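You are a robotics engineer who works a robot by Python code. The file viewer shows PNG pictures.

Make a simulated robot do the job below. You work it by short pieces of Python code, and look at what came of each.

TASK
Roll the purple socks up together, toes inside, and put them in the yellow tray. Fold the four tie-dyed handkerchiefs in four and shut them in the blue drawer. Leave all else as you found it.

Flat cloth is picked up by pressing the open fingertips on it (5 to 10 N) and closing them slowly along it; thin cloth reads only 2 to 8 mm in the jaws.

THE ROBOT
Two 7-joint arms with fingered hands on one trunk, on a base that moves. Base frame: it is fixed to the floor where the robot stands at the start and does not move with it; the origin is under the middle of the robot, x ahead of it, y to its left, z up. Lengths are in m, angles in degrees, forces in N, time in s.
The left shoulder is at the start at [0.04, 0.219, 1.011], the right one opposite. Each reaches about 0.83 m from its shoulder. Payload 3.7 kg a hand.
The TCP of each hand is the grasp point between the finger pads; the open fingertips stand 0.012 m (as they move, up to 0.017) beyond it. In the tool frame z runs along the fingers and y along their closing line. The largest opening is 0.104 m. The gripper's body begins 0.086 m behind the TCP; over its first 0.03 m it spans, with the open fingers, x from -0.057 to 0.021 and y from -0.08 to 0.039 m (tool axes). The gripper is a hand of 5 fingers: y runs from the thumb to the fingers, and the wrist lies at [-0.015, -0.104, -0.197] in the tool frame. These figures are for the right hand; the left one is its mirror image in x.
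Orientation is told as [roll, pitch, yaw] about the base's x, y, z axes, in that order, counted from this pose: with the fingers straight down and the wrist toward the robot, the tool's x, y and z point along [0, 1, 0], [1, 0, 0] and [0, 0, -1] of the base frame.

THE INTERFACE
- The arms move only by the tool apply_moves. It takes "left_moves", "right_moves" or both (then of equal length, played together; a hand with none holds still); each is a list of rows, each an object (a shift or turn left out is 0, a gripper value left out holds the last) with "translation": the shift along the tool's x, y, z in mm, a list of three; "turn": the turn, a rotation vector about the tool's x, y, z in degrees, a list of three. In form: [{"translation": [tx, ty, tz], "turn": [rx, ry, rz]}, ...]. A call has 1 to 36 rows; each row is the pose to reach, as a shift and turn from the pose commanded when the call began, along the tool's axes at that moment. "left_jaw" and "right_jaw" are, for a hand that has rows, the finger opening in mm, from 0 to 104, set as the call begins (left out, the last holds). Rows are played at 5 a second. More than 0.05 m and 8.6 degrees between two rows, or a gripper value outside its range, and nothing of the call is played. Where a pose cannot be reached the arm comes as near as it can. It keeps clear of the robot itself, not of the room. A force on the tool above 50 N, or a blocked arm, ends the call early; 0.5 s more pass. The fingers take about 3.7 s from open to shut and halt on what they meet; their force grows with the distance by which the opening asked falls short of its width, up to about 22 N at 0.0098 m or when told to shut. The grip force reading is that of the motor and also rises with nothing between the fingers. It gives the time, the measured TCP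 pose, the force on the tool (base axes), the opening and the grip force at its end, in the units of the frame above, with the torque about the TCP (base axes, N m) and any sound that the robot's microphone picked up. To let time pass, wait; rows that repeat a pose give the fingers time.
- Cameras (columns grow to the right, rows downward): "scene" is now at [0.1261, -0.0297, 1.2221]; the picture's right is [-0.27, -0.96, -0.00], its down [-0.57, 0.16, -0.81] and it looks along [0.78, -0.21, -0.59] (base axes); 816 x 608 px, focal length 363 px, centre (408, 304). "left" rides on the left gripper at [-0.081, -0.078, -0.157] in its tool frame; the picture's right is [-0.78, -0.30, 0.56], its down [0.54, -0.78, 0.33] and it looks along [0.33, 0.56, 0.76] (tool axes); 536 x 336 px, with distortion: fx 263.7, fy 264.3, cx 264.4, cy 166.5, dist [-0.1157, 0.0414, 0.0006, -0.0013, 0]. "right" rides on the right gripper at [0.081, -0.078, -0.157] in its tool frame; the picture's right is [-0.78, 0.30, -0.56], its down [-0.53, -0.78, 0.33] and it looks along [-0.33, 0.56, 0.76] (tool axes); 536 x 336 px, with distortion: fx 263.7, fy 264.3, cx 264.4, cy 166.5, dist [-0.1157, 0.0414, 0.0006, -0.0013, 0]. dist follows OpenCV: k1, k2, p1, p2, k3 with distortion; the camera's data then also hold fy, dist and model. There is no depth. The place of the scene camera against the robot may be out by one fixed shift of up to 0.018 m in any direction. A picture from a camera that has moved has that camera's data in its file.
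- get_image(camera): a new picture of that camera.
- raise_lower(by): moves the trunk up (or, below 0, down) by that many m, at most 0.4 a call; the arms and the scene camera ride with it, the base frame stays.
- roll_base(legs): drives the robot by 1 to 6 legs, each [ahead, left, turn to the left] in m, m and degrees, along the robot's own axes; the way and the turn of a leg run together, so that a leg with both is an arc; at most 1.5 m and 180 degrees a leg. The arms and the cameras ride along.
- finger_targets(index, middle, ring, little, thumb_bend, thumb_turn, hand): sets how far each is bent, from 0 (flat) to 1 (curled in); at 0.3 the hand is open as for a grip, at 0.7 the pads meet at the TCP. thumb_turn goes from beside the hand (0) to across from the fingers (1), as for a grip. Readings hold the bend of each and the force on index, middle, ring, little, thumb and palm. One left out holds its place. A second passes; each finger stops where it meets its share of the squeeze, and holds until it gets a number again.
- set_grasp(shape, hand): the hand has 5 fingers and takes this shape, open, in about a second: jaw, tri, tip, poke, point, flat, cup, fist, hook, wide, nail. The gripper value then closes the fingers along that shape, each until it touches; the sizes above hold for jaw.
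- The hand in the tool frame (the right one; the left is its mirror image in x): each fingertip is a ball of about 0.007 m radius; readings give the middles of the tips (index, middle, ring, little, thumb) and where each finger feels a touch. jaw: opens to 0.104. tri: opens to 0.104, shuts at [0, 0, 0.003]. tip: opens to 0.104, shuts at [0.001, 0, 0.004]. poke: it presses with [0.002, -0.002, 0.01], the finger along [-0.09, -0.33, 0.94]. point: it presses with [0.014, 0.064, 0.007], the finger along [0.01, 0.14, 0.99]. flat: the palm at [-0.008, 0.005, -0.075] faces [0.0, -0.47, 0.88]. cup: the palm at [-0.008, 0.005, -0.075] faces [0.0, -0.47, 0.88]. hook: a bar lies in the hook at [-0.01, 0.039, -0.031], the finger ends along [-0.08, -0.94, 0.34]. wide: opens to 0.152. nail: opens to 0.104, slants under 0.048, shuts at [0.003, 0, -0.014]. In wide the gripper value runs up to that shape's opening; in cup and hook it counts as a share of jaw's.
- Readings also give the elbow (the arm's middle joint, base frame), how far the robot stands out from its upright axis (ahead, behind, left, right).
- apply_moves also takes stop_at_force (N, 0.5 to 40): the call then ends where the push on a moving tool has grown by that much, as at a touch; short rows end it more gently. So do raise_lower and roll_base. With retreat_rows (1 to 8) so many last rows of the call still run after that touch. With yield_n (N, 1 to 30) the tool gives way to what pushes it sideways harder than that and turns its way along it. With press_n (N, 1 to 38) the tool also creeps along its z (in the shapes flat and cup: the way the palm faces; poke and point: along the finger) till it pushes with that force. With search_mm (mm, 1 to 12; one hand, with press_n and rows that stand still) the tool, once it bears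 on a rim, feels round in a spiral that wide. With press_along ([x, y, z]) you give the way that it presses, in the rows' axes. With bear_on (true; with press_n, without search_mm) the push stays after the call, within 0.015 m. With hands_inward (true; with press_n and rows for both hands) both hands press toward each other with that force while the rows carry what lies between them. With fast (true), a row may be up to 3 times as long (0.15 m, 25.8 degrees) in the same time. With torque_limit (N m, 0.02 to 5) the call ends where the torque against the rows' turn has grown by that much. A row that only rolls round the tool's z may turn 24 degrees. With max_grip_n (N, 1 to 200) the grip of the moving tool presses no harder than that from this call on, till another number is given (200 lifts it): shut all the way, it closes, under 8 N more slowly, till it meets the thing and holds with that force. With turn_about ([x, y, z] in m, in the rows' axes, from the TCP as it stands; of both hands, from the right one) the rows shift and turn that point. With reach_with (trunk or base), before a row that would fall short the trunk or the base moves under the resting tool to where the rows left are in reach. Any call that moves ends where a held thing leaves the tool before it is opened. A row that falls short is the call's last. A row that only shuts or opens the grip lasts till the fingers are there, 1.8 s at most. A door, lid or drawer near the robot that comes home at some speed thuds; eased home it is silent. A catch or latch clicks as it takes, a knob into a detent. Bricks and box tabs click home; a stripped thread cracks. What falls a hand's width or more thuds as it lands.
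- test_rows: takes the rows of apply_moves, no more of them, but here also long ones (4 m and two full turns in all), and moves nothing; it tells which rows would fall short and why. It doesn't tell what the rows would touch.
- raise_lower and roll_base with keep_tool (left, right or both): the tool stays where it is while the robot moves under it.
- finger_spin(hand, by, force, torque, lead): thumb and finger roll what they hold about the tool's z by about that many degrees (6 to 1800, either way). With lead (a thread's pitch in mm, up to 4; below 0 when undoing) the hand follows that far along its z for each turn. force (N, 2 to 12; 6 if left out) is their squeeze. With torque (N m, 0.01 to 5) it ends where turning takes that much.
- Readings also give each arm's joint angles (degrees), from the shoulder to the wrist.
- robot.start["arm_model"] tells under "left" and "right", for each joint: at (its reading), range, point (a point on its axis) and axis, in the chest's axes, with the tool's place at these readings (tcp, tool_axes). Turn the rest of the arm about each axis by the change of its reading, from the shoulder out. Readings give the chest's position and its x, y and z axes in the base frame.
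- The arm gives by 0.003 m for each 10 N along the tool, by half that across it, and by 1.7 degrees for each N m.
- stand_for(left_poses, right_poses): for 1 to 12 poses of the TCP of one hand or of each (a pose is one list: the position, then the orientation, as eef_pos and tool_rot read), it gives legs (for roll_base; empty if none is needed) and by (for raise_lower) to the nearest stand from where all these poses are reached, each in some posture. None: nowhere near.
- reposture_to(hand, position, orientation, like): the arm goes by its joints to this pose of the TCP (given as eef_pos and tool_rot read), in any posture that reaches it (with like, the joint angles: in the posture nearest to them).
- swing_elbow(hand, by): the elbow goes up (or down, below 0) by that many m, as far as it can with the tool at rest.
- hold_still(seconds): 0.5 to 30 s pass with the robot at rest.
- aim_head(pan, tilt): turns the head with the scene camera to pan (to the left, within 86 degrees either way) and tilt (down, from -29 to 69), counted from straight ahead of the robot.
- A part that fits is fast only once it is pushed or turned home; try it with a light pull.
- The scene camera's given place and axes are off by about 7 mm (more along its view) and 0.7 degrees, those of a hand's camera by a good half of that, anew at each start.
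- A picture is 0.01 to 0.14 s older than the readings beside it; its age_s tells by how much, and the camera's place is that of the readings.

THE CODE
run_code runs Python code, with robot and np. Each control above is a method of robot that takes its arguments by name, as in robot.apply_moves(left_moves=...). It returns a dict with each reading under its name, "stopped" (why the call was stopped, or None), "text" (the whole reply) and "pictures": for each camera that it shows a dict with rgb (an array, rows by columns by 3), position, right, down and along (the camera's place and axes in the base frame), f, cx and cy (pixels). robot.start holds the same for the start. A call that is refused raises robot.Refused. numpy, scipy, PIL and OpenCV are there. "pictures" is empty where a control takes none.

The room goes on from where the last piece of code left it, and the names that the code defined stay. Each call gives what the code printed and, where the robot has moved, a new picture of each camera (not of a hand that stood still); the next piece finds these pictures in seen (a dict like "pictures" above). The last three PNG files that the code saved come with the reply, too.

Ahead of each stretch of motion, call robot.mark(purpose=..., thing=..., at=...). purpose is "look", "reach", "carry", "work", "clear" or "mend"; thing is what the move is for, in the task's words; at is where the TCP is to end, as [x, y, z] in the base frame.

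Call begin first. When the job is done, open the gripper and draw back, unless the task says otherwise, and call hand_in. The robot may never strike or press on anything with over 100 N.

Request:
begin()

```text
The code runs in /workdir/runs/start0.
t: 0.0
left_eef_pos: [0.5132, 0.1287, 0.9871]
left_tool_rot: [0.1, 0.0, -0.5]
left_wrist_force: [0.0, 0.0, 0.0]
left_torque: [0.0, 0.0, 0.0]
left_width: 0.1036
left_gripper_force: 0.1
left_shape: jaw
left_bend: [0.3, 0.3, 0.3, 0.3, 0.3, 0.97]
left_finger forces: [0.0, 0.0, 0.0, 0.1, 0.1, 0.0]
left_fingertips: [[-0.0059, 0.0579, 0.003], [0.0107, 0.0591, 0.0042], [0.0272, 0.0603, 0.0008], [0.0433, 0.0574, -0.0186], [0.0005, -0.0585, 0.0017]]
left_joint angles: [95.1, 34.4, -63.0, 102.6, -114.1, 101.9, -121.1]
left_elbow: [0.3102, 0.384, 1.0449]
right_eef_pos: [0.402, -0.2847, 0.9878]
right_tool_rot: [0.0, -0.2, 0.1]
right_wrist_force: [0.0, 0.0, 0.0]
right_torque: [0.0, 0.0, 0.0]
right_width: 0.1036
right_gripper_force: 0.1
right_shape: jaw
right_bend: [0.3, 0.3, 0.3, 0.3, 0.3, 0.97]
right_finger forces: [0.0, 0.1, 0.1, 0.0, 0.0, 0.1]
right_fingertips: [[0.006, 0.0579, 0.0027], [-0.01, 0.0593, 0.0041], [-0.0268, 0.0588, 0.0002], [-0.0429, 0.0568, -0.0196], [0.0, -0.0595, 0.0019]]
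right_joint angles: [97.6, 70.6, -59.3, 124.6, -96.4, 97.4, -129.0]
right_elbow: [0.1591, -0.5129, 1.0381]
trunk travel left (down, up): [-0.248, 0.223]
robot x, y, heading: [0.0012, -0.0006, -0.0]
stands out: [0.59, 0.42, 0.46, 0.58]
chest position: [0.0014, -0.0008, 1.0109]
chest axes: [[1.0, 0.0, -0.0013], [0.0, 1.0, 0.0008], [0.0013, -0.0008, 1.0]]
head pan, tilt: [-15.4, 36.3]
at 0 s; pictures: scene, right, left
```

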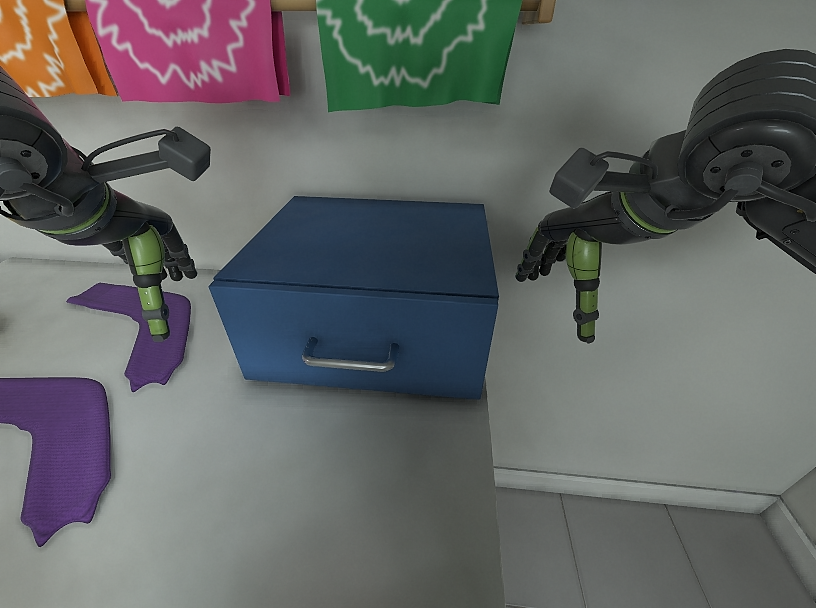

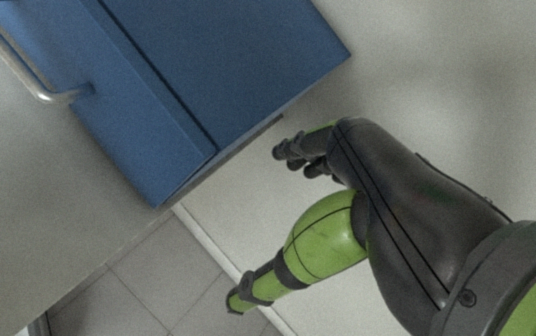

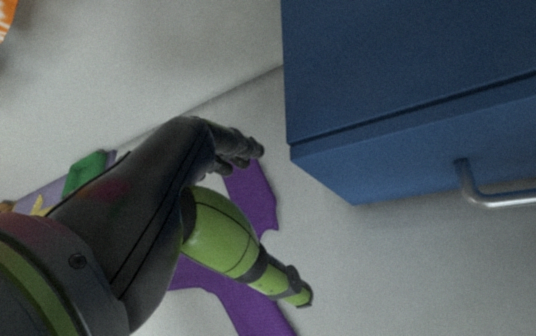

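```python
import json
print(robot.start.keys())
for k,v in robot.start.items():
    if k not in('pictures','text'): print(k, v)
from PIL import Image
def save(p,name,scale=1):
    im=Image.fromarray(p['rgb'] if isinstance(p,dict) else p)
    if scale!=1: im=im.resize((int(im.width*scale),int(im.height*scale)),Image.LANCZOS)
    im.save(name)
P0=robot.start['pictures']
print({k:v for k,v in P0['scene'].items() if k!='rgb'})
robot.mark(purpose="look",thing="table, socks and yellow tray",at=[0.5132,0.1287,0.9871])
r=robot.aim_head(pan=30,tilt=36)
print(r['text'])
p=robot.get_image(camera='scene')
print(p.keys())
```

```text
dict_keys(['stopped', 'text', 't', 'left_eef_pos', 'left_tool_rot', 'left_wrist_force', 'left_torque', 'left_width', 'left_gripper_force', 'left_shape', 'left_bend', 'left_finger forces', 'left_fingertips', 'left_joint angles', 'left_elbow', 'right_eef_pos', 'right_tool_rot', 'right_wrist_force', 'right_torque', 'right_width', 'right_gripper_force', 'right_shape', 'right_bend', 'right_finger forces', 'right_fingertips', 'right_joint angles', 'right_elbow', 'trunk travel left (down, up)', 'robot x, y, heading', 'stands out', 'chest position', 'chest axes', 'head pan, tilt', 'pictures', 'arm_model'])
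stopped None
t 0.0
left_eef_pos [0.5132, 0.1287, 0.9871]
left_tool_rot [0.1, 0.0, -0.5]
left_wrist_force [0.0, 0.0, 0.0]
left_torque [0.0, 0.0, 0.0]
left_width 0.1036
left_gripper_force 0.1
left_shape jaw
left_bend [0.3, 0.3, 0.3, 0.3, 0.3, 0.97]
left_finger forces [0.0, 0.0, 0.0, 0.1, 0.1, 0.0]
left_fingertips [[-0.0059, 0.0579, 0.003], [0.0107, 0.0591, 0.0042], [0.0272, 0.0603, 0.0008], [0.0433, 0.0574, -0.0186], [0.0005, -0.0585, 0.0017]]
left_joint angles [95.1, 34.4, -63.0, 102.6, -114.1, 101.9, -121.1]
left_elbow [0.3102, 0.384, 1.0449]
right_eef_pos [0.402, -0.2847, 0.9878]
right_tool_rot [0.0, -0.2, 0.1]
right_wrist_force [0.0, 0.0, 0.0]
right_torque [0.0, 0.0, 0.0]
right_width 0.1036
right_gripper_force 0.1
right_shape jaw
right_bend [0.3, 0.3, 0.3, 0.3, 0.3, 0.97]
right_finger forces [0.0, 0.1, 0.1, 0.0, 0.0, 0.1]
right_fingertips [[0.006, 0.0579, 0.0027], [-0.01, 0.0593, 0.0041], [-0.0268, 0.0588, 0.0002], [-0.0429, 0.0568, -0.0196], [0.0, -0.0595, 0.0019]]
right_joint angles [97.6, 70.6, -59.3, 124.6, -96.4, 97.4, -129.0]
right_elbow [0.1591, -0.5129, 1.0381]
trunk travel left (down, up) [-0.248, 0.223]
robot x, y, heading [0.0012, -0.0006, -0.0]
stands out [0.59, 0.42, 0.46, 0.58]
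chest position [0.0014, -0.0008, 1.0109]
chest axes [[1.0, 0.0, -0.0013], [0.0, 1.0, 0.0008], [0.0013, -0.0008, 1.0]]
head pan, tilt [-15.4, 36.3]
arm_model {'left': {'at': [95.11, 34.41, -63.04, 102.6, -114.06, 101.91, -121.11], 'range': [[-66.0, 170.0], [-23.0, 147.0], [-147.0, 147.0], [2.0, 144.0], [-164.0, 164.0], [-115.0, 115.0], [-172.0, 172.0]], 'point': [[0.0387, 0.1514, 0.0005], [0.0387, 0.22, 0.0005], [0.1169, 0.2737, 0.0075], [0.3086, 0.3845, 0.0339], [0.352, 0.3136, 0.0815], [0.4058, 0.1462, 0.1749], [0.439, 0.1459, 0.1311]], 'axis': [[0.0, -1.0, 0.0008], [-0.0903, 0.0008, 0.9959], [-0.8217, -0.5651, -0.074], [0.3356, -0.3747, -0.8643], [-0.2704, 0.8406, -0.4694], [0.6872, 0.51, 0.5174], [-0.604, 0.0052, 0.797]], 'slides': [False, False, False, False, False, False, False], 'tcp': [0.5106, 0.1303, -0.022], 'tool_axes': [[0.0094, 1.0, 0.0006], [1.0, -0.0094, 0.0027], [0.0027, 0.0005, -1.0]]}, 'right': {'at': [97.58, 70.56, -59.26, 124.65, -96.44, 97.4, -128.99], 'range': [[-66.0, 170.0], [-23.0, 147.0], [-147.0, 147.0], [2.0, 144.0], [-164.0, 164.0], [-115.0, 115.0], [-172.0, 172.0]], 'point': [[0.0387, -0.1498, 0.0008], [0.0387, -0.2183, 0.0008], [0.0701, -0.3081, 0.0051], [0.1581, -0.5117, 0.0274], [0.211, -0.4516, 0.0801], [0.294, -0.298, 0.1756], [0.3274, -0.298, 0.1319]], 'axis': [[0.0, -1.0, 0.0008], [0.1331, -0.0008, -0.9911], [0.3298, -0.943, 0.0451], [-0.5922, -0.1695, 0.7878], [0.4173, 0.7718, 0.4798], [-0.6185, 0.628, -0.4723], [0.6065, -0.0005, -0.7951]], 'slides': [False, False, False, False, False, False, False], 'tcp': [0.3996, -0.2831, -0.021], 'tool_axes': [[-0.0009, 1.0, -0.0014], [1.0, 0.0009, 0.0059], [0.0059, -0.0014, -1.0]]}}
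{'position': array([ 0.1261, -0.0297,  1.2221]), 'right': array([-2.655e-01, -9.641e-01, -4.000e-04]), 'down': array([-0.5711,  0.1576, -0.8056]), 'along': array([ 0.7768, -0.2136, -0.5925]), 'f': 362.6, 'cx': 408.0, 'cy': 304.0, 'age_s': 0.103}
t: 1.5
left_eef_pos: [0.5133, 0.1291, 0.9872]
left_tool_rot: [0.2, 0.0, -0.5]
left_wrist_force: [0.1, 0.0, 0.0]
left_torque: [0.0, 0.01, 0.0]
left_width: 0.1036
left_gripper_force: 0.1
left_shape: jaw
left_bend: [0.3, 0.3, 0.3, 0.3, 0.3, 0.97]
left_finger forces: [0.1, 0.1, 0.0, 0.1, 0.0, 0.0]
left_fingertips: [[-0.0059, 0.0579, 0.003], [0.0107, 0.0591, 0.0042], [0.0272, 0.0603, 0.0008], [0.0433, 0.0574, -0.0186], [0.0005, -0.0585, 0.0017]]
left_joint angles: [95.1, 34.4, -63.1, 102.5, -114.0, 101.9, -121.2]
left_elbow: [0.3102, 0.384, 1.0449]
right_eef_pos: [0.4023, -0.2843, 0.9876]
right_tool_rot: [0.1, -0.1, 0.1]
right_wrist_force: [0.1, 0.0, 0.1]
right_torque: [-0.01, 0.02, 0.0]
right_width: 0.1036
right_gripper_force: 0.1
right_shape: jaw
right_bend: [0.3, 0.3, 0.3, 0.3, 0.3, 0.97]
right_finger forces: [0.0, 0.1, 0.0, 0.0, 0.0, 0.0]
right_fingertips: [[0.006, 0.0579, 0.0027], [-0.01, 0.0593, 0.0041], [-0.0268, 0.0588, 0.0002], [-0.0429, 0.0568, -0.0196], [0.0, -0.0595, 0.0019]]
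right_joint angles: [97.5, 70.5, -59.3, 124.6, -96.5, 97.4, -128.9]
right_elbow: [0.1601, -0.5118, 1.0379]
trunk travel left (down, up): [-0.248, 0.223]
robot x, y, heading: [0.0012, -0.0006, -0.0]
stands out: [0.59, 0.42, 0.46, 0.58]
chest position: [0.0014, -0.0008, 1.0109]
chest axes: [[1.0, 0.0, -0.0012], [0.0, 1.0, 0.0008], [0.0012, -0.0008, 1.0]]
head pan, tilt: [29.9, 36.1]
dict_keys(['stopped', 'text', 'taken', 'pictures'])
at 2 s; pictures: scene
```

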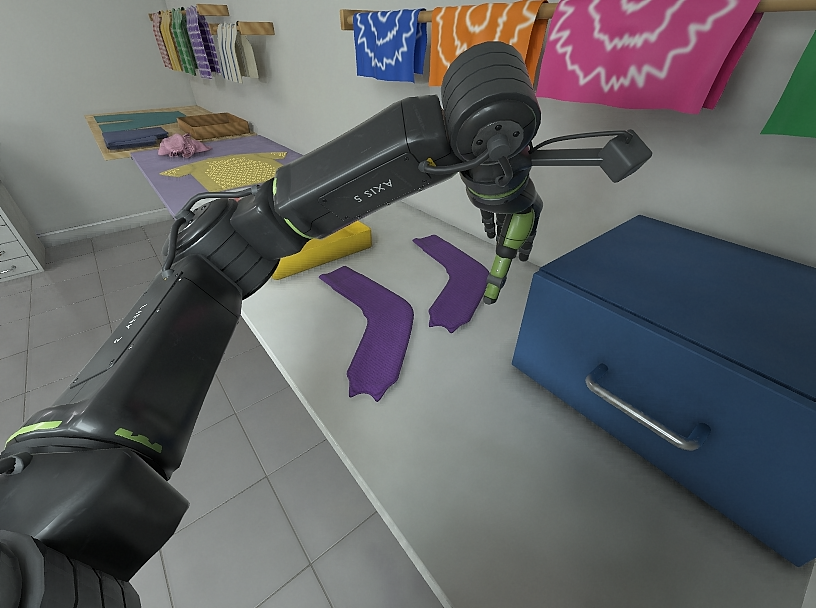

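```python
PIC={}
PIC['s0']=P0['scene']; PIC['l0']=P0['left']; PIC['r0']=P0['right']
PIC['s1']=p['pictures']['scene']
robot.mark(purpose="look",thing="tie-dyed handkerchiefs",at=[0.5132,0.1287,0.9871])
r=robot.aim_head(pan=15,tilt=8)
PIC['s2']=robot.get_image(camera='scene')['pictures']['scene']
for k in PIC: print(k,{a:b for a,b in PIC[k].items() if a!='rgb'})
```

```text
s0 {'position': array([ 0.1261, -0.0297,  1.2221]), 'right': array([-2.655e-01, -9.641e-01, -4.000e-04]), 'down': array([-0.5711,  0.1576, -0.8056]), 'along': array([ 0.7768, -0.2136, -0.5925]), 'f': 362.6, 'cx': 408.0, 'cy': 304.0, 'age_s': 0.103}
l0 {'position': array([0.4339, 0.0476, 1.1446]), 'right': array([-0.3028, -0.7719, -0.559 ]), 'down': array([-0.7715,  0.5429, -0.3318]), 'along': array([ 0.5596,  0.3308, -0.7599]), 'f': 263.7, 'cx': 264.4, 'cy': 166.5, 'fy': 264.3, 'dist': array([-0.1157,  0.0414,  0.0006, -0.0013,  0.    ]), 'model': 'radial', 'age_s': 0.105}
r0 {'position': array([ 0.3238, -0.2032,  1.1446]), 'right': array([ 0.2944, -0.7762,  0.5576]), 'down': array([-0.7749, -0.5353, -0.336 ]), 'along': array([ 0.5593, -0.3331, -0.7591]), 'f': 263.7, 'cx': 264.4, 'cy': 166.5, 'fy': 264.3, 'dist': array([-0.1157,  0.0414,  0.0006, -0.0013,  0.    ]), 'model': 'radial', 'age_s': 0.097}
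s1 {'position': array([0.1157, 0.0532, 1.2226]), 'right': array([ 0.4985, -0.8669, -0.0013]), 'down': array([-0.5113, -0.2928, -0.808 ]), 'along': array([ 0.7001,  0.4034, -0.5892]), 'f': 362.6, 'cx': 408.0, 'cy': 304.0, 'age_s': 0.093}
s2 {'position': array([0.136 , 0.0298, 1.2794]), 'right': array([ 0.2594, -0.9658, -0.0011]), 'down': array([-0.1342, -0.035 , -0.9903]), 'along': array([ 0.9564,  0.2571, -0.1387]), 'f': 362.6, 'cx': 408.0, 'cy': 304.0, 'age_s': 0.083}
at 3 s; pictures: scene
```

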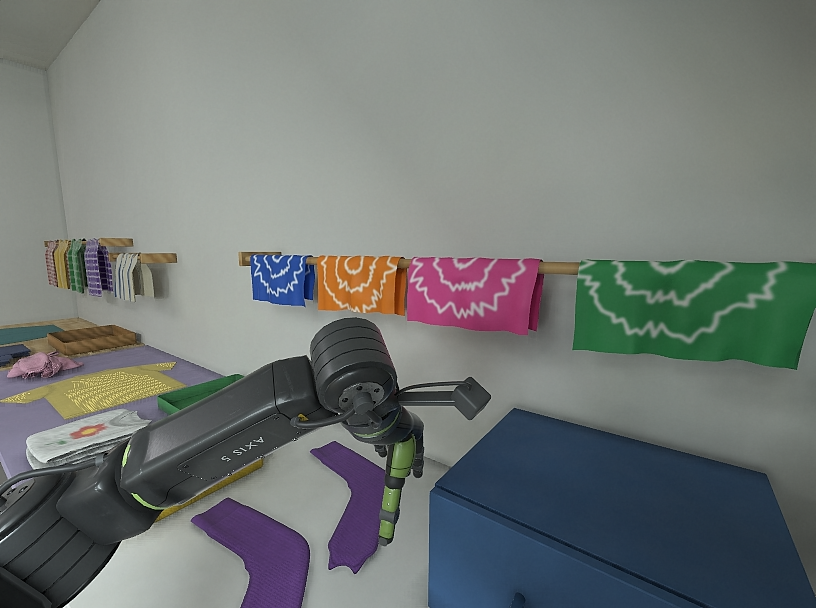

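```python
import cv2
from scipy.spatial.transform import Rotation as Rot
np.set_printoptions(precision=4,suppress=True,linewidth=150)
def ray(p,u,v):
    if 'dist' in p:
        K=np.array([[p['f'],0,p['cx']],[0,p['fy'],p['cy']],[0,0,1]])
        x,y=cv2.undistortPointsIter(np.array([[[u,v]]],float),K,np.array(p['dist'],float),None,None,(3,50,1e-9))[0,0]
    else:
        x=(u-p['cx'])/p['f'];y=(v-p['cy'])/p['f']
    d=x*np.array(p['right'])+y*np.array(p['down'])+np.array(p['along'])
    return np.array(p['position']),d/np.linalg.norm(d)
def onplane(p,u,v,val,ax=2):
    o,d=ray(p,u,v); return o+d*(val-o[ax])/d[ax]
def proj(p,X):
    X=np.atleast_2d(np.array(X,float))-p['position']
    c=np.stack([X@p['right'],X@p['down'],X@p['along']],1)
    if 'dist' in p:
        K=np.array([[p['f'],0,p['cx']],[0,p['fy'],p['cy']],[0,0,1]])
        return cv2.projectPoints(c,np.zeros(3),np.zeros(3),K,np.array(p['dist'],float))[0][:,0]
    return np.stack([c[:,0]/c[:,2]*p['f']+p['cx'],c[:,1]/c[:,2]*p['f']+p['cy']],1)
def tri(*obs):
    A=np.zeros((3,3));b=np.zeros(3);R=[]
    for p,u,v in obs:
        if isinstance(p,str):p=PIC[p]
        o,d=ray(p,u,v);M=np.eye(3)-np.outer(d,d);A+=M;b+=M@o;R.append((o,M))
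    X=np.linalg.solve(A,b)
    return X,[round(float(np.linalg.norm(M@(X-o))),4) for o,M in R]
def crop(p,box,s,name,grid=20):
    if isinstance(p,str):p=PIC[p]
    from PIL import ImageDraw
    x0,y0,x1,y1=box
    im=Image.fromarray(p['rgb']).crop(box).resize(((x1-x0)*s,(y1-y0)*s),Image.BICUBIC)
    d=ImageDraw.Draw(im)
    if grid:
        for x in range((x0//grid+1)*grid,x1,grid):
            d.line([((x-x0+.5)*s,0),((x-x0+.5)*s,8)],fill=(255,0,0)); d.text(((x-x0)*s-8,9),str(x),fill=(255,255,0))
        for y in range((y0//grid+1)*grid,y1,grid):
            d.line([(0,(y-y0+.5)*s),(8,(y-y0+.5)*s)],fill=(255,0,0)); d.text((9,(y-y0)*s-5),str(y),fill=(255,255,0))
        for x in range((x0//grid+1)*grid,x1,grid):
            for y in range((y0//grid+1)*grid,y1,grid):
                d.point([((x-x0+.5)*s,(y-y0+.5)*s)],fill=(255,0,0))
    im.save(name)
print('drawer front left top',tri(('s0',209,286),('s1',534,273),('l0',291,159)))
print('front left bottom',tri(('s0',245,379),('s1',512,364),('l0',354,205)))
print('front right bottom',tri(('s0',480,399),('s1',799,565),('r0',157,208)))
print('front right top',tri(('s0',498,303),('r0',208,160)))
print('back right top',tri(('s0',484,204),('r0',351,56),('s2',765,473)))
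print('back left top',tri(('s0',294,196),('s1',639,215),('s2',514,408)))
print('handle L mount',tri(('s0',312,341),('s1',601,370),('l0',463,166)))
print('handle R mount',tri(('s0',394,347),('s1',703,431),('r0',88,90)))
print('sock tip',tri(('s0',40,547),('s1',378,402)))
print('sock tip',tri(('s0',134,392),('s1',451,333),('s2',356,574)))
print('green bottom left',tri(('s0',328,111),('s1',761,133),('s2',573,350)))
print('green bottom right',tri(('s0',500,104),('s2',797,369)))
print('pink bottom right',tri(('s0',279,101),('s1',700,113),('s2',527,335)))
print('pink bottom left',tri(('s0',122,101),('s1',537,96),('s2',407,320)))
crop('s0',(0,0,408,304),3,'a.png');crop('s1',(250,150,560,420),4,'b.png');crop('s2',(220,220,816,400),2,'c.png')
```

```text
drawer front left top (array([0.5524, 0.1069, 0.9734]), [0.0017, 0.007, 0.0086])
front left bottom (array([0.5475, 0.1055, 0.8105]), [0.0016, 0.0082, 0.0097])
front right bottom (array([ 0.4402, -0.2315,  0.7789]), [0.0028, 0.0059, 0.0086])
front right top (array([ 0.4363, -0.2324,  0.9611]), [0.0048, 0.0048])
back right top (array([ 0.7816, -0.3708,  0.9456]), [0.0013, 0.0036, 0.0043])
back left top (array([0.8848, 0.0021, 0.9608]), [0.0018, 0.0017, 0.0011])
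handle L mount (array([ 0.4962, -0.0024,  0.9046]), [0.0008, 0.0077, 0.0073])
handle R mount (array([ 0.4751, -0.1063,  0.8832]), [0.0037, 0.0024, 0.0045])
sock tip (array([0.2977, 0.1929, 0.935 ]), [0.0029, 0.0029])
sock tip (array([0.4685, 0.1881, 0.9082]), [0.0074, 0.005, 0.0117])
green bottom left (array([ 0.7084, -0.0723,  1.1367]), [0.0019, 0.0011, 0.0011])
green bottom right (array([ 0.6597, -0.3118,  1.1435]), [0.0022, 0.0022])
pink bottom right (array([ 0.7321, -0.0084,  1.1496]), [0.0007, 0.0018, 0.0019])
pink bottom left (array([0.8155, 0.2124, 1.1479]), [0.0003, 0.0021, 0.0023])
at 3 s; pictures: a.png, b.png, c.png
```

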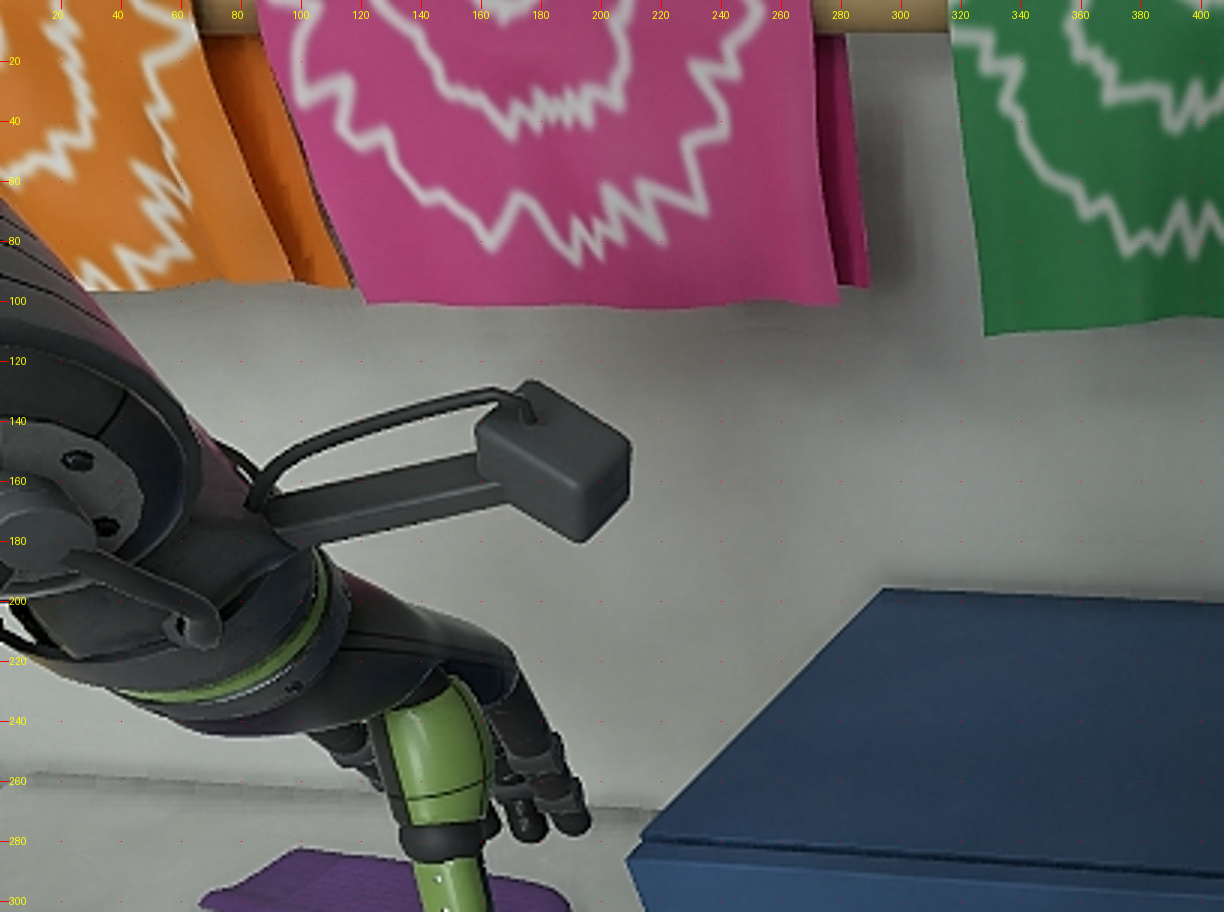

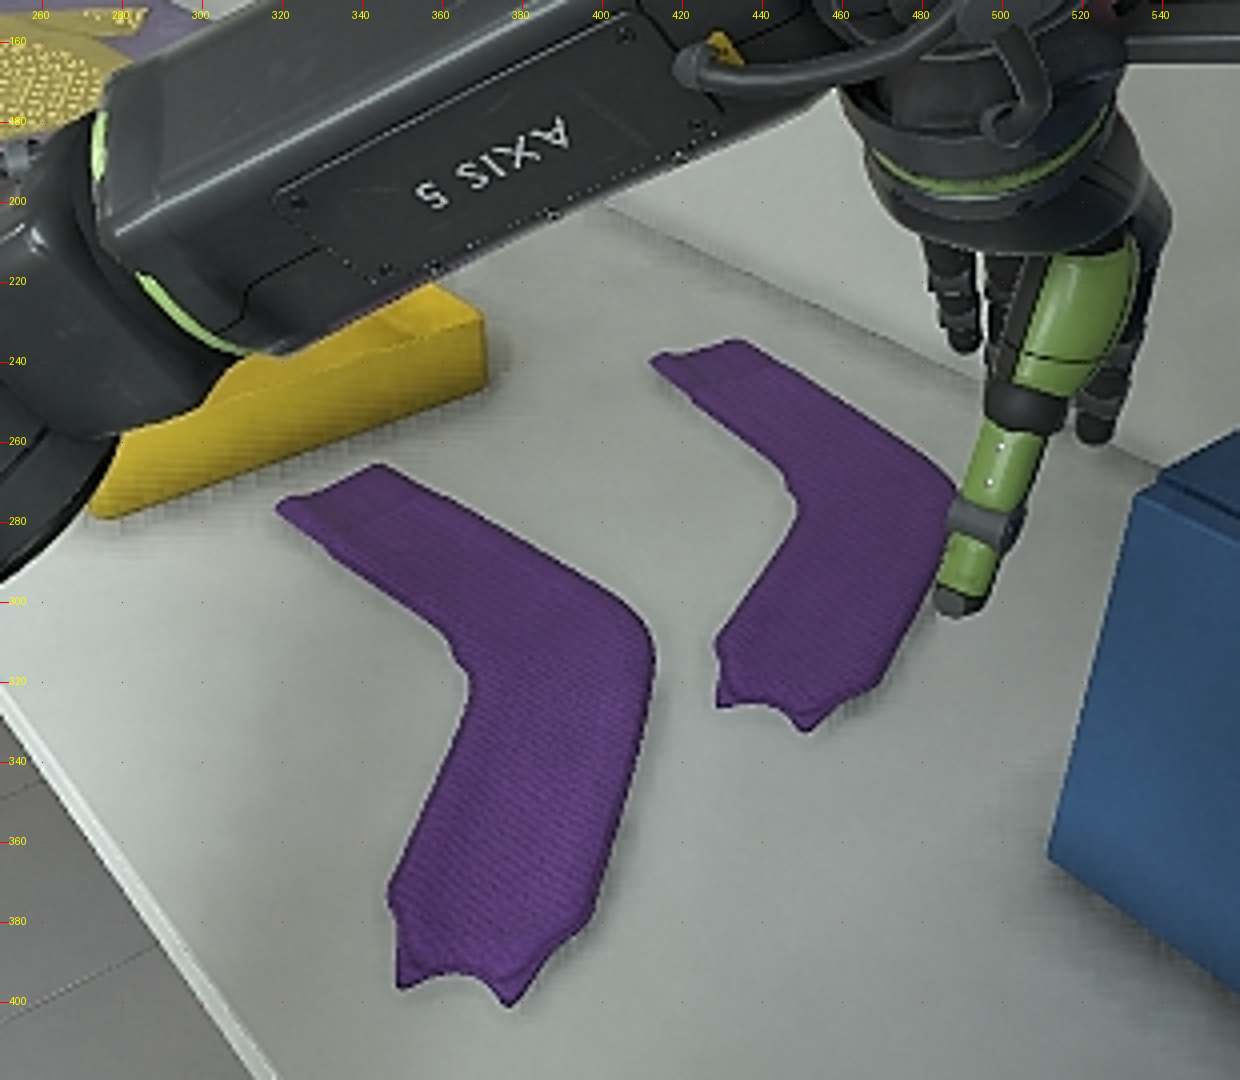

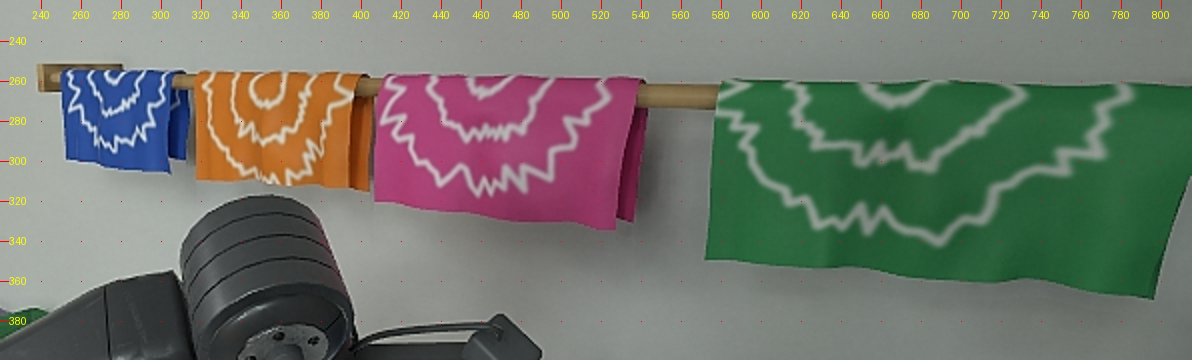

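```python
zt=0.785
for nm,k,pts in [('front edge','s1',[(243,315),(316,418),(448,607)]),('right edge','s0',[(487,400),(494,480),(504,605)]),('back edge','s0',[(10,259),(200,269)]),('back edge','s1',[(402,201),(538,266)]),
   ('sockA','s1',[(318,276),(344,265),(412,310),(367,320),(347,373),(398,376),(350,397),(377,401)]),('sockB','s1',[(412,240),(434,234),(449,277),(429,310),(429,326),(451,332),(470,320)]),
   ('sockA','s0',[(40,547),(21,520),(90,522),(110,475),(103,385),(30,432)]),('sockB','s0',[(67,300),(99,283),(188,298),(138,322),(134,392),(165,384)]),
   ('tray','s1',[(274,279),(371,246)]),('drawer','s0',[(245,379),(480,399)]),('drawer','s1',[(512,364),(799,565)]),('drawer','l0',[(354,205)]),('drawer','r0',[(157,208)])]:
    print(nm,k,[np.round(onplane(PIC[k],u,v,zt)[:2],3).tolist() for u,v in pts])
print('floor/wall',[onplane(PIC['s0'],u,v,0) for u,v in [(498,487),(760,513),(815,590)]])
crop('s0',(190,180,520,420),3,'a.png');crop('l0',(230,0,536,250),4,'b.png');crop('r0',(0,0,380,260),3,'c.png')
```

```text
front edge s1 [[0.442, 0.616], [0.33, 0.329], [0.229, 0.075]]
right edge s0 [[0.434, -0.237], [0.32, -0.192], [0.207, -0.147]]
back edge s0 [[1.138, 0.703], [0.962, 0.246]]
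back edge s1 [[1.134, 0.663], [0.924, 0.16]]
sockA s1 [[0.628, 0.586], [0.697, 0.566], [0.622, 0.336], [0.551, 0.395], [0.421, 0.344], [0.457, 0.269], [0.385, 0.31], [0.399, 0.27]]
sockB s1 [[0.896, 0.49], [0.959, 0.455], [0.773, 0.324], [0.639, 0.306], [0.594, 0.283], [0.599, 0.24], [0.65, 0.223]]
sockA s0 [[0.382, 0.306], [0.42, 0.341], [0.397, 0.265], [0.452, 0.264], [0.62, 0.328], [0.551, 0.393]]
sockB s0 [[0.9, 0.488], [0.956, 0.45], [0.841, 0.249], [0.78, 0.324], [0.592, 0.277], [0.597, 0.236]]
tray s1 [[0.568, 0.664], [0.811, 0.566]]
drawer s0 [[0.574, 0.116], [0.439, -0.228]]
drawer s1 [[0.575, 0.118], [0.44, -0.224]]
drawer l0 [[0.556, 0.099]]
drawer r0 [[0.432, -0.236]]
floor/wall [array([ 0.6431, -0.4864,  0.    ]), array([ 0.3456, -1.2535,  0.    ]), array([ 0.1543, -1.1952,  0.    ])]
at 3 s; pictures: a.png, b.png, c.png
```

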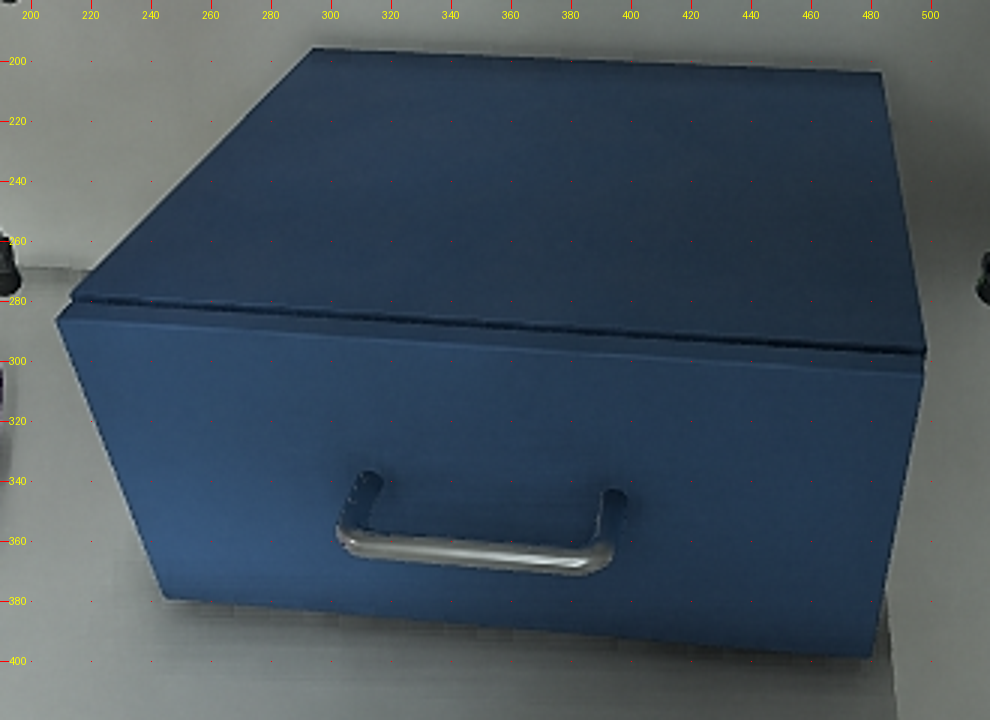

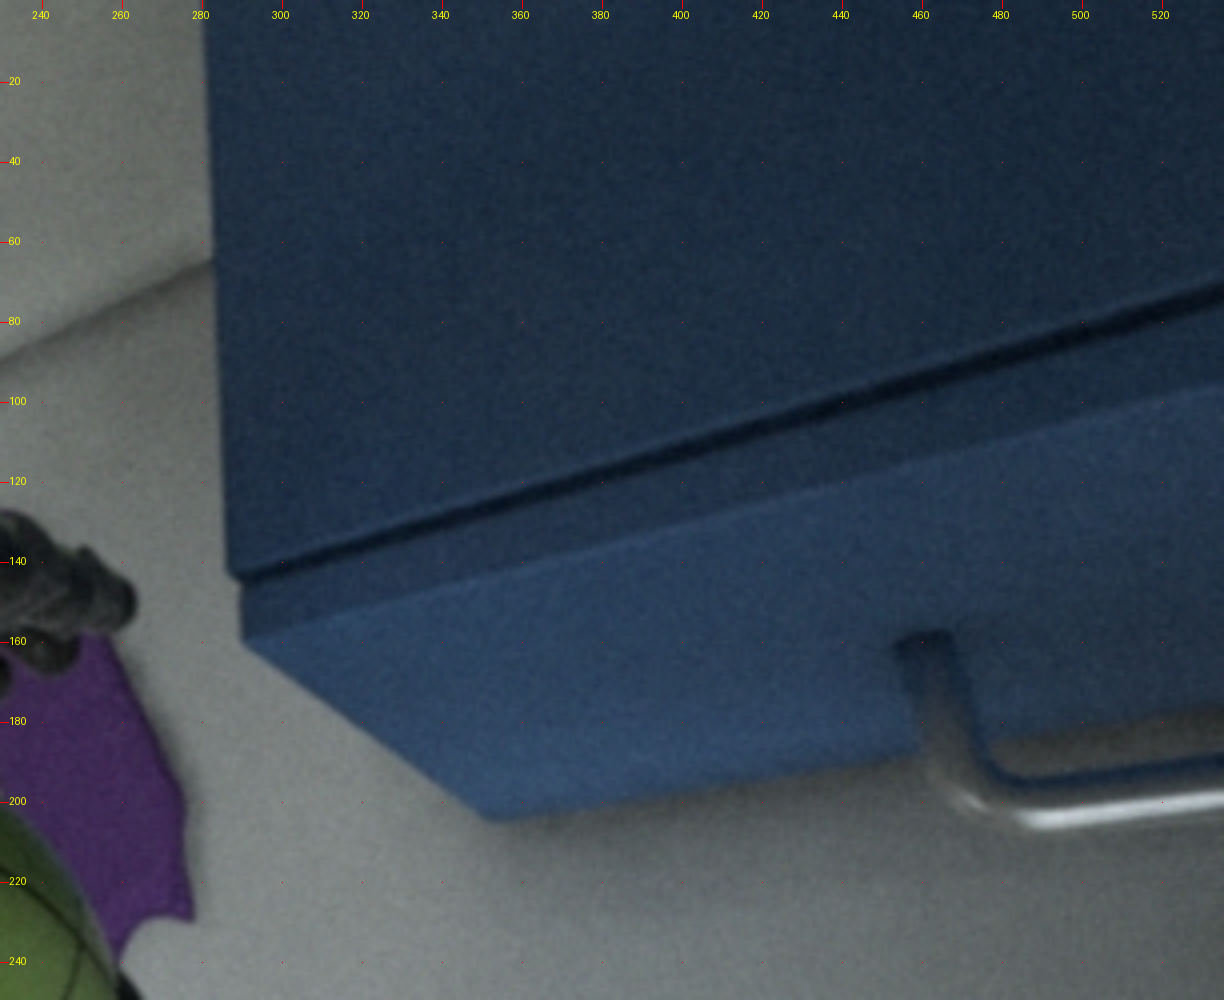

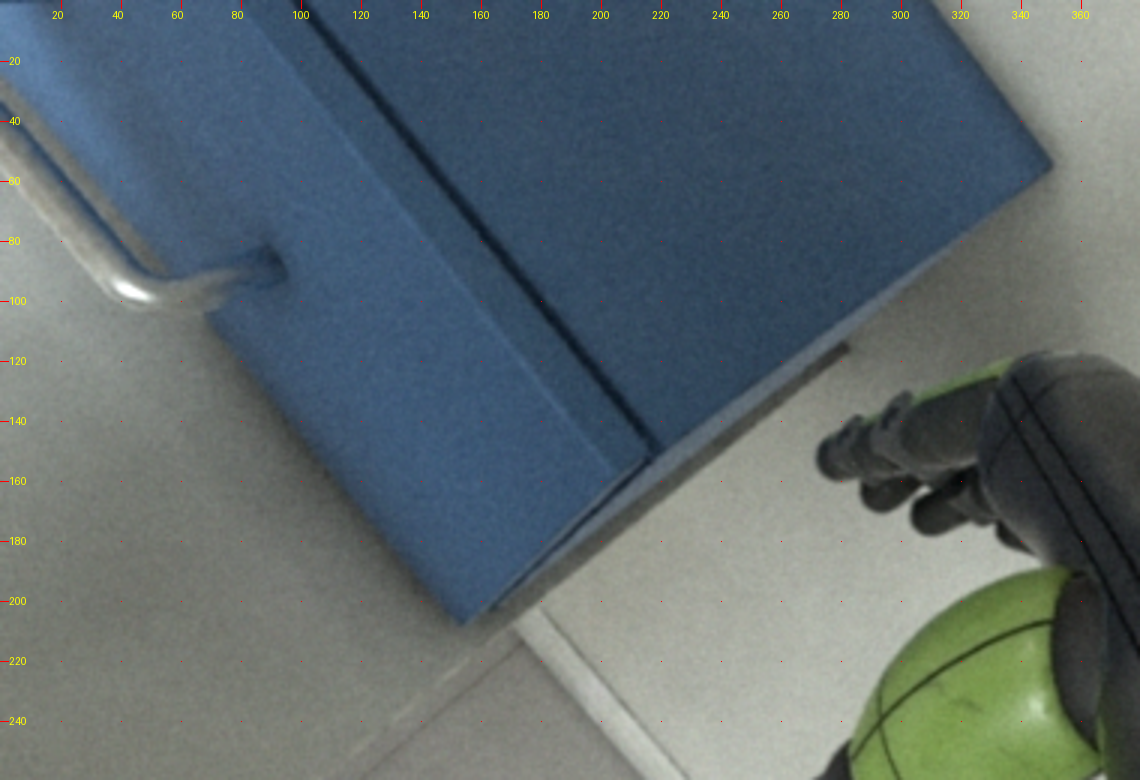

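```python
robot.mark(purpose="look",thing="floor and table edge before driving",at=[0.5132,0.1287,0.9871])
r=robot.aim_head(pan=45,tilt=69)
PIC['s3']=robot.get_image(camera='scene')['pictures']['scene']
print({a:b for a,b in PIC['s3'].items() if a!='rgb'})
```

```text
{'position': array([0.0677, 0.0455, 1.1717]), 'right': array([ 0.708 , -0.7062, -0.0014]), 'down': array([-0.6583, -0.6593, -0.3633]), 'along': array([ 0.2556,  0.2582, -0.9317]), 'f': 362.6, 'cx': 408.0, 'cy': 304.0, 'age_s': 0.085}
at 5 s; pictures: scene
```

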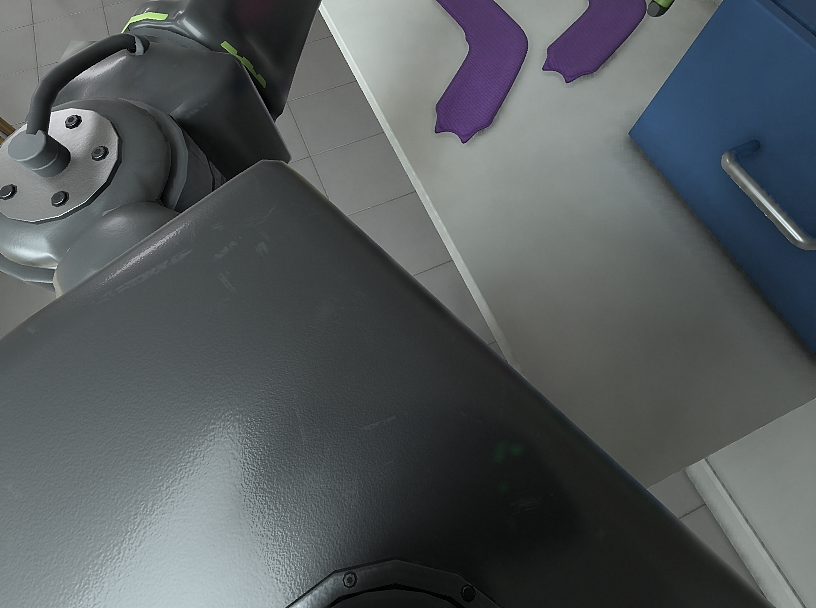

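```python
g=robot.get_image(camera='right')['pictures']['right']
q=dict(g); q['rgb']=np.clip(g['rgb'].astype(float)*1.6,0,255).astype(np.uint8)
crop(q,(0,170,300,336),4,'a.png')
TH=np.radians(-21.5)
U=np.array([np.cos(TH),np.sin(TH),0]);V=np.array([-np.sin(TH),np.cos(TH),0]);Z=np.array([0,0,1.])
RT=np.stack([U,V,Z],1)
def T(X): return np.array(X,float)@RT
def B(t): return np.array(t,float)@RT.T
for uv in [(50,312),(60,330),(75,300),(120,272),(170,215)]:
    print(uv,[T(onplane(g,*uv,z)) for z in (0.785,0.3,0)])
print('edge',[T(onplane(PIC['s3'],u,v,0.785)) for u,v in [(326,0),(420,185),(522,372),(650,487),(815,400)]])
print(T(onplane(PIC['s3'],465,143,0.785)),T(onplane(PIC['s1'],377,401,0.785)),T(onplane(PIC['s0'],90,522,0.785)))
for k,uv in [('s3',(629,133)),('s1',(512,364)),('s0',(245,379))]: print(T(onplane(PIC[k],*uv,0.785)))
```

```text
(50, 312) [array([ 0.336 , -0.0773,  0.785 ]), array([ 0.2819, -0.0875,  0.3   ]), array([ 0.2484, -0.0938,  0.    ])]
(60, 330) [array([ 0.3321, -0.0978,  0.785 ]), array([ 0.2726, -0.1357,  0.3   ]), array([ 0.2359, -0.1591,  0.    ])]
(75, 300) [array([ 0.357 , -0.0843,  0.785 ]), array([ 0.3312, -0.1039,  0.3   ]), array([ 0.3152, -0.1159,  0.    ])]
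(120, 272) [array([ 0.4059, -0.0932,  0.785 ]), array([ 0.4461, -0.1247,  0.3   ]), array([ 0.471 , -0.1442,  0.    ])]
(170, 215) [array([ 0.4952, -0.0792,  0.785 ]), array([ 0.6559, -0.0919,  0.3   ]), array([ 0.7552, -0.0998,  0.    ])]
edge [array([0.1985, 0.7707, 0.785 ]), array([0.1868, 0.3533, 0.785 ]), array([0.1863, 0.0859, 0.785 ]), array([ 0.2433, -0.0586,  0.785 ]), array([ 0.4501, -0.0601,  0.785 ])]
[0.2732 0.3938 0.785 ] [0.2719 0.3975 0.785 ] [0.2718 0.3923 0.785 ]
[0.492  0.3184 0.785 ]
[0.4915 0.3199 0.785 ]
[0.4918 0.3181 0.785 ]
at 5 s; pictures: a.png
```

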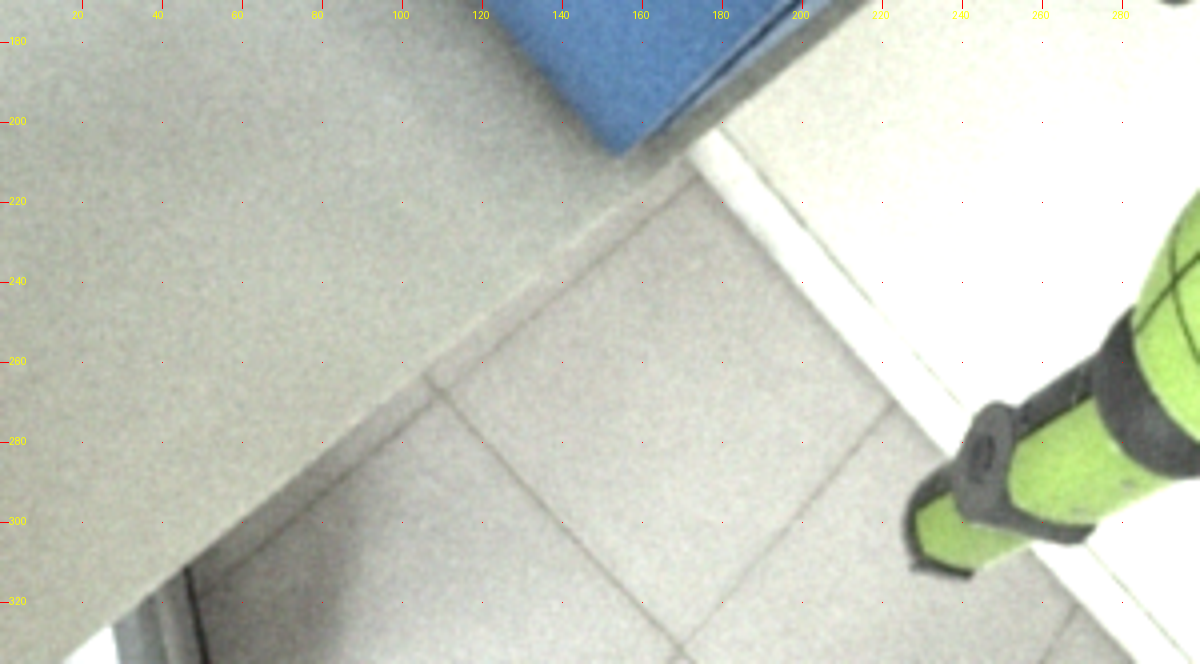

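```python
from scipy.optimize import least_squares
AM=robot.start['arm_model']
R0=np.array([[0,1,0],[1,0,0],[0,0,-1.]]).T
def rpy2R(rpy): return Rot.from_euler('xyz',rpy,degrees=True).as_matrix()@R0
def R2rpy(R): return Rot.from_matrix(R@R0.T).as_euler('xyz',degrees=True)
def rod(a,t):
    K=np.array([[0,-a[2],a[1]],[a[2],0,-a[0]],[-a[1],a[0],0]]);return np.eye(3)+np.sin(t)*K+(1-np.cos(t))*K@K
AMn={h:{k:np.array(v,float) for k,v in AM[h].items()} for h in AM}
for h in AMn: AMn[h]['axis']/=np.linalg.norm(AMn[h]['axis'],axis=1)[:,None]
def fk(h,q,jac=False):
    m=AMn[h];R=np.eye(3);t=np.zeros(3);pts=[];axs=[]
    for i in range(7):
        p=R@m['point'][i]+t;a=R@m['axis'][i];pts.append(p);axs.append(a)
        Ri=rod(a,np.radians(q[i]-m['at'][i]));R=Ri@R;t=Ri@(t-p)+p
    P=R@m['tcp']+t;RR=R@m['tool_axes'].T
    if jac:
        pts=np.array(pts);axs=np.array(axs)
        return P,RR,pts,np.vstack([np.cross(axs,P-pts).T,axs.T])
    return P,RR,np.array(pts)
def ik(h,P,R,q0,it=60,cen=0.02):
    m=AMn[h];lo=m['range'][:,0]+3;hi=m['range'][:,1]-3;q=np.array(q0,float);mid=(lo+hi)/2
    for k in range(it):
        p,r,pts,J=fk(h,q,True)
        e=np.r_[P-p,0.3*Rot.from_matrix(R@r.T).as_rotvec()];J=J.copy();J[3:]*=0.3
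        W=np.ones(7)
        for _ in range(2):
            Jw=J*W;Ji=Jw.T@np.linalg.inv(Jw@Jw.T+1e-4*np.eye(6))
            dq=Ji@e
            if k<it-10: dq+=(np.eye(7)-Ji@Jw)@(-cen*5*((q-mid)/((hi-lo)/2))**5*W)
            dq=np.degrees(dq);W=np.where(((q<=lo)&(dq<0))|((q>=hi)&(dq>0)),0,W)
        dq*=min(1,12/max(1e-9,abs(dq).max()));q=np.clip(q+dq,lo,hi)
    p,r,pts=fk(h,q)
    return q,np.linalg.norm(P-p),np.degrees(np.linalg.norm(Rot.from_matrix(R@r.T).as_rotvec())),pts
# table-frame orientation: yaw about Z counted from U, after roll/pitch
def RTab(yaw=0,pitch=0,roll=0): return RT@rpy2R([roll,pitch,yaw])
def check(h,poses,stand,q0=None,show=True):
    # stand = (u,v,chest z, heading rel. to U)
    Rc=RT@rod(Z,np.radians(stand[3] if len(stand)>3 else 0));c=B(stand[:3]);q=AMn[h]['at'] if q0 is None else q0;out=[]
    for t,R in poses:
        q,ep,er,pts=ik(h,Rc.T@(B(t)-c),Rc.T@R,q);out.append((q,ep,er))
        if show: print(h,np.round(t,3),np.round(q).astype(int),'err %.3f %.1f'%(ep,er),'elbow',np.round(T(Rc@pts[3]+c),2))
    return out
print(fk('right',AM['right']['at'])[1],rpy2R(robot.start['right_tool_rot']))
for st in [(0,0.6,1.12),(-0.03,0.6,1.08)]:
    print(st)
    check('left',[((0.68,0.76,0.795),RTab(0)),((0.40,0.76,0.795),RTab(0)),((0.40,0.76,0.95),RTab(0))],st)
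    check('right',[((0.47,0.47,0.795),RTab(0)),((0.47,0.47,0.795),RTab(40)),((0.27,0.42,0.795),RTab(40)),((0.27,0.42,0.795),RTab(40,-40)),((0.3,0.45,0.81),RTab(40,30)),((0.42,0.6,0.81),RTab(94,-45)),((0.42,0.65,0.81),RTab(94,45)),((0.42,0.92,0.85),RTab(94,0))],st)
```

```text
[[-0.0009  1.      0.0059]
 [ 1.      0.0009 -0.0014]
 [-0.0014  0.0059 -1.    ]] [[-0.0017  1.      0.0035]
 [ 1.      0.0017  0.    ]
 [ 0.      0.0035 -1.    ]]
(0, 0.6, 1.12)
left [0.68  0.76  0.795] [  81   23 -100   58 -119   47 -129] err 0.000 0.0 elbow [0.33 0.92 1.07]
left [0.4   0.76  0.795] [  73   52 -100  131 -152   77  -90] err 0.000 0.0 elbow [0.24 1.06 1.05]
left [0.4  0.76 0.95] [ 101   53  -95  137 -120   84  -94] err 0.000 0.0 elbow [0.24 1.06 1.16]
right [0.47  0.47  0.795] [  75   42  -98  116 -146   73  -95] err 0.000 0.0 elbow [0.28 0.18 1.05]
right [0.47  0.47  0.795] [  83   49 -106  110 -124   39 -144] err 0.000 0.0 elbow [0.26 0.15 1.09]
right [0.27  0.42  0.795] [  44   77  -81  141 -144   43 -143] err 0.025 2.7 elbow [0.1  0.08 1.06]
right [0.27  0.42  0.795] [ -55   56    0  134 -161   -9 -169] err 0.000 0.0 elbow [-0.09  0.12  1.  ]
right [0.3  0.45 0.81] [  70   48  -87  129 -113   84 -139] err 0.000 0.0 elbow [0.25 0.16 1.04]
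right [0.42 0.6  0.81] [  82   33 -127   84 -151  -48 -141] err 0.000 0.0 elbow [0.31 0.22 1.07]
right [0.42 0.65 0.81] [ 144  -20 -144  115 -161  -12  -75] err 0.121 25.3 elbow [0.22 0.5  1.35]
right [0.42 0.92 0.85] [ 108  -20 -135   70 -161  -19  -84] err 0.061 11.0 elbow [0.32 0.5  1.2 ]
(-0.03, 0.6, 1.08)
left [0.68  0.76  0.795] [  84   18  -97   47 -111   48 -140] err 0.000 0.0 elbow [0.31 0.9  1.05]
left [0.4   0.76  0.795] [  82   51 -100  128 -142   76  -93] err 0.000 0.0 elbow [0.22 1.05 1.05]
left [0.4  0.76 0.95] [ 107   52  -95  129 -112   83 -100] err 0.000 0.0 elbow [0.21 1.06 1.14]
right [0.47  0.47  0.795] [  82   41  -97  112 -138   72  -99] err 0.000 0.0 elbow [0.26 0.19 1.04]
right [0.47  0.47  0.795] [  89   48 -105  106 -113   41 -151] err 0.000 0.0 elbow [0.24 0.16 1.07]
right [0.27  0.42  0.795] [  64   77  -87  141 -129   48 -146] err 0.020 2.4 elbow [0.09 0.08 1.04]
right [0.27  0.42  0.795] [  98  107 -144  139 -140  -12 -169] err 0.039 4.9 elbow [-0.07  0.07  1.05]
right [0.3  0.45 0.81] [  94   46 -105  125  -99   73 -140] err 0.000 0.0 elbow [0.24 0.17 1.09]
right [0.42 0.6  0.81] [  88   32 -128   82 -150  -51 -135] err 0.000 0.0 elbow [0.29 0.23 1.06]
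right [0.42 0.65 0.81] [ 149  -20 -144  113 -161  -16  -75] err 0.127 25.6 elbow [0.17 0.5  1.33]
right [0.42 0.92 0.85] [ 110  -20 -133   63 -161  -26  -71] err 0.052 18.4 elbow [0.29 0.5  1.17]
at 5 s; pictures: none, as the robot has not moved
```

```python
robot.mark(purpose="look",thing="floor on the way to the socks",at=[0.5132,0.1287,0.9871])
r=robot.aim_head(pan=86,tilt=30)
PIC['s4']=robot.get_image(camera='scene')['pictures']['scene']
```

```text
at 6 s; pictures: scene
```

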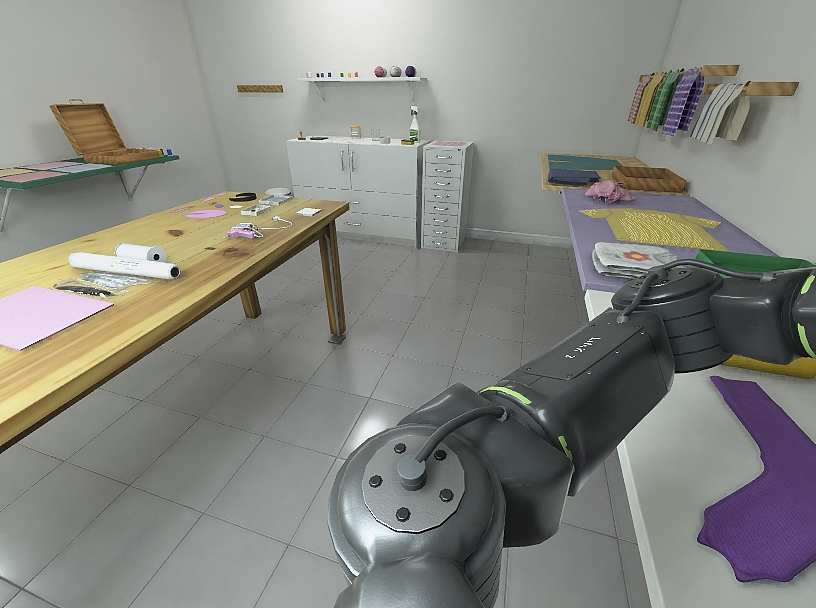

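```python
p=PIC['s4']
print('leg',T(onplane(p,337,342,0)))
for z in (0.72,0.76,0.8,0.85): print(z,[T(onplane(p,u,v,z)) for u,v in [(348,203),(170,310),(0,425)]])
print('white table',[T(onplane(p,u,v,0.785)) for u,v in [(585,291),(620,440),(662,605),(728,364),(812,378),(710,377),(755,382),(697,540),(740,581)]])
```

```text
leg [-0.9149  1.6099  0.    ]
0.72 [array([-0.9251,  1.9148,  0.72  ]), array([-0.8976,  0.7348,  0.72  ]), array([-0.8513,  0.3285,  0.72  ])]
0.76 [array([-0.8542,  1.7747,  0.76  ]), array([-0.8289,  0.6865,  0.76  ]), array([-0.7861,  0.3119,  0.76  ])]
0.8 [array([-0.7833,  1.6347,  0.8   ]), array([-0.7601,  0.6383,  0.8   ]), array([-0.721 ,  0.2953,  0.8   ])]
0.85 [array([-0.6947,  1.4597,  0.85  ]), array([-0.6742,  0.578 ,  0.85  ]), array([-0.6395,  0.2745,  0.85  ])]
white table [array([0.1768, 1.0592, 0.785 ]), array([0.1783, 0.5616, 0.785 ]), array([0.182 , 0.3501, 0.785 ]), array([0.4081, 0.819 , 0.785 ]), array([0.5371, 0.8179, 0.785 ]), array([0.3609, 0.7655, 0.785 ]), array([0.4329, 0.7741, 0.785 ]), array([0.238 , 0.4327, 0.785 ]), array([0.267 , 0.3988, 0.785 ])]
at 6 s; pictures: none, as the robot has not moved
```

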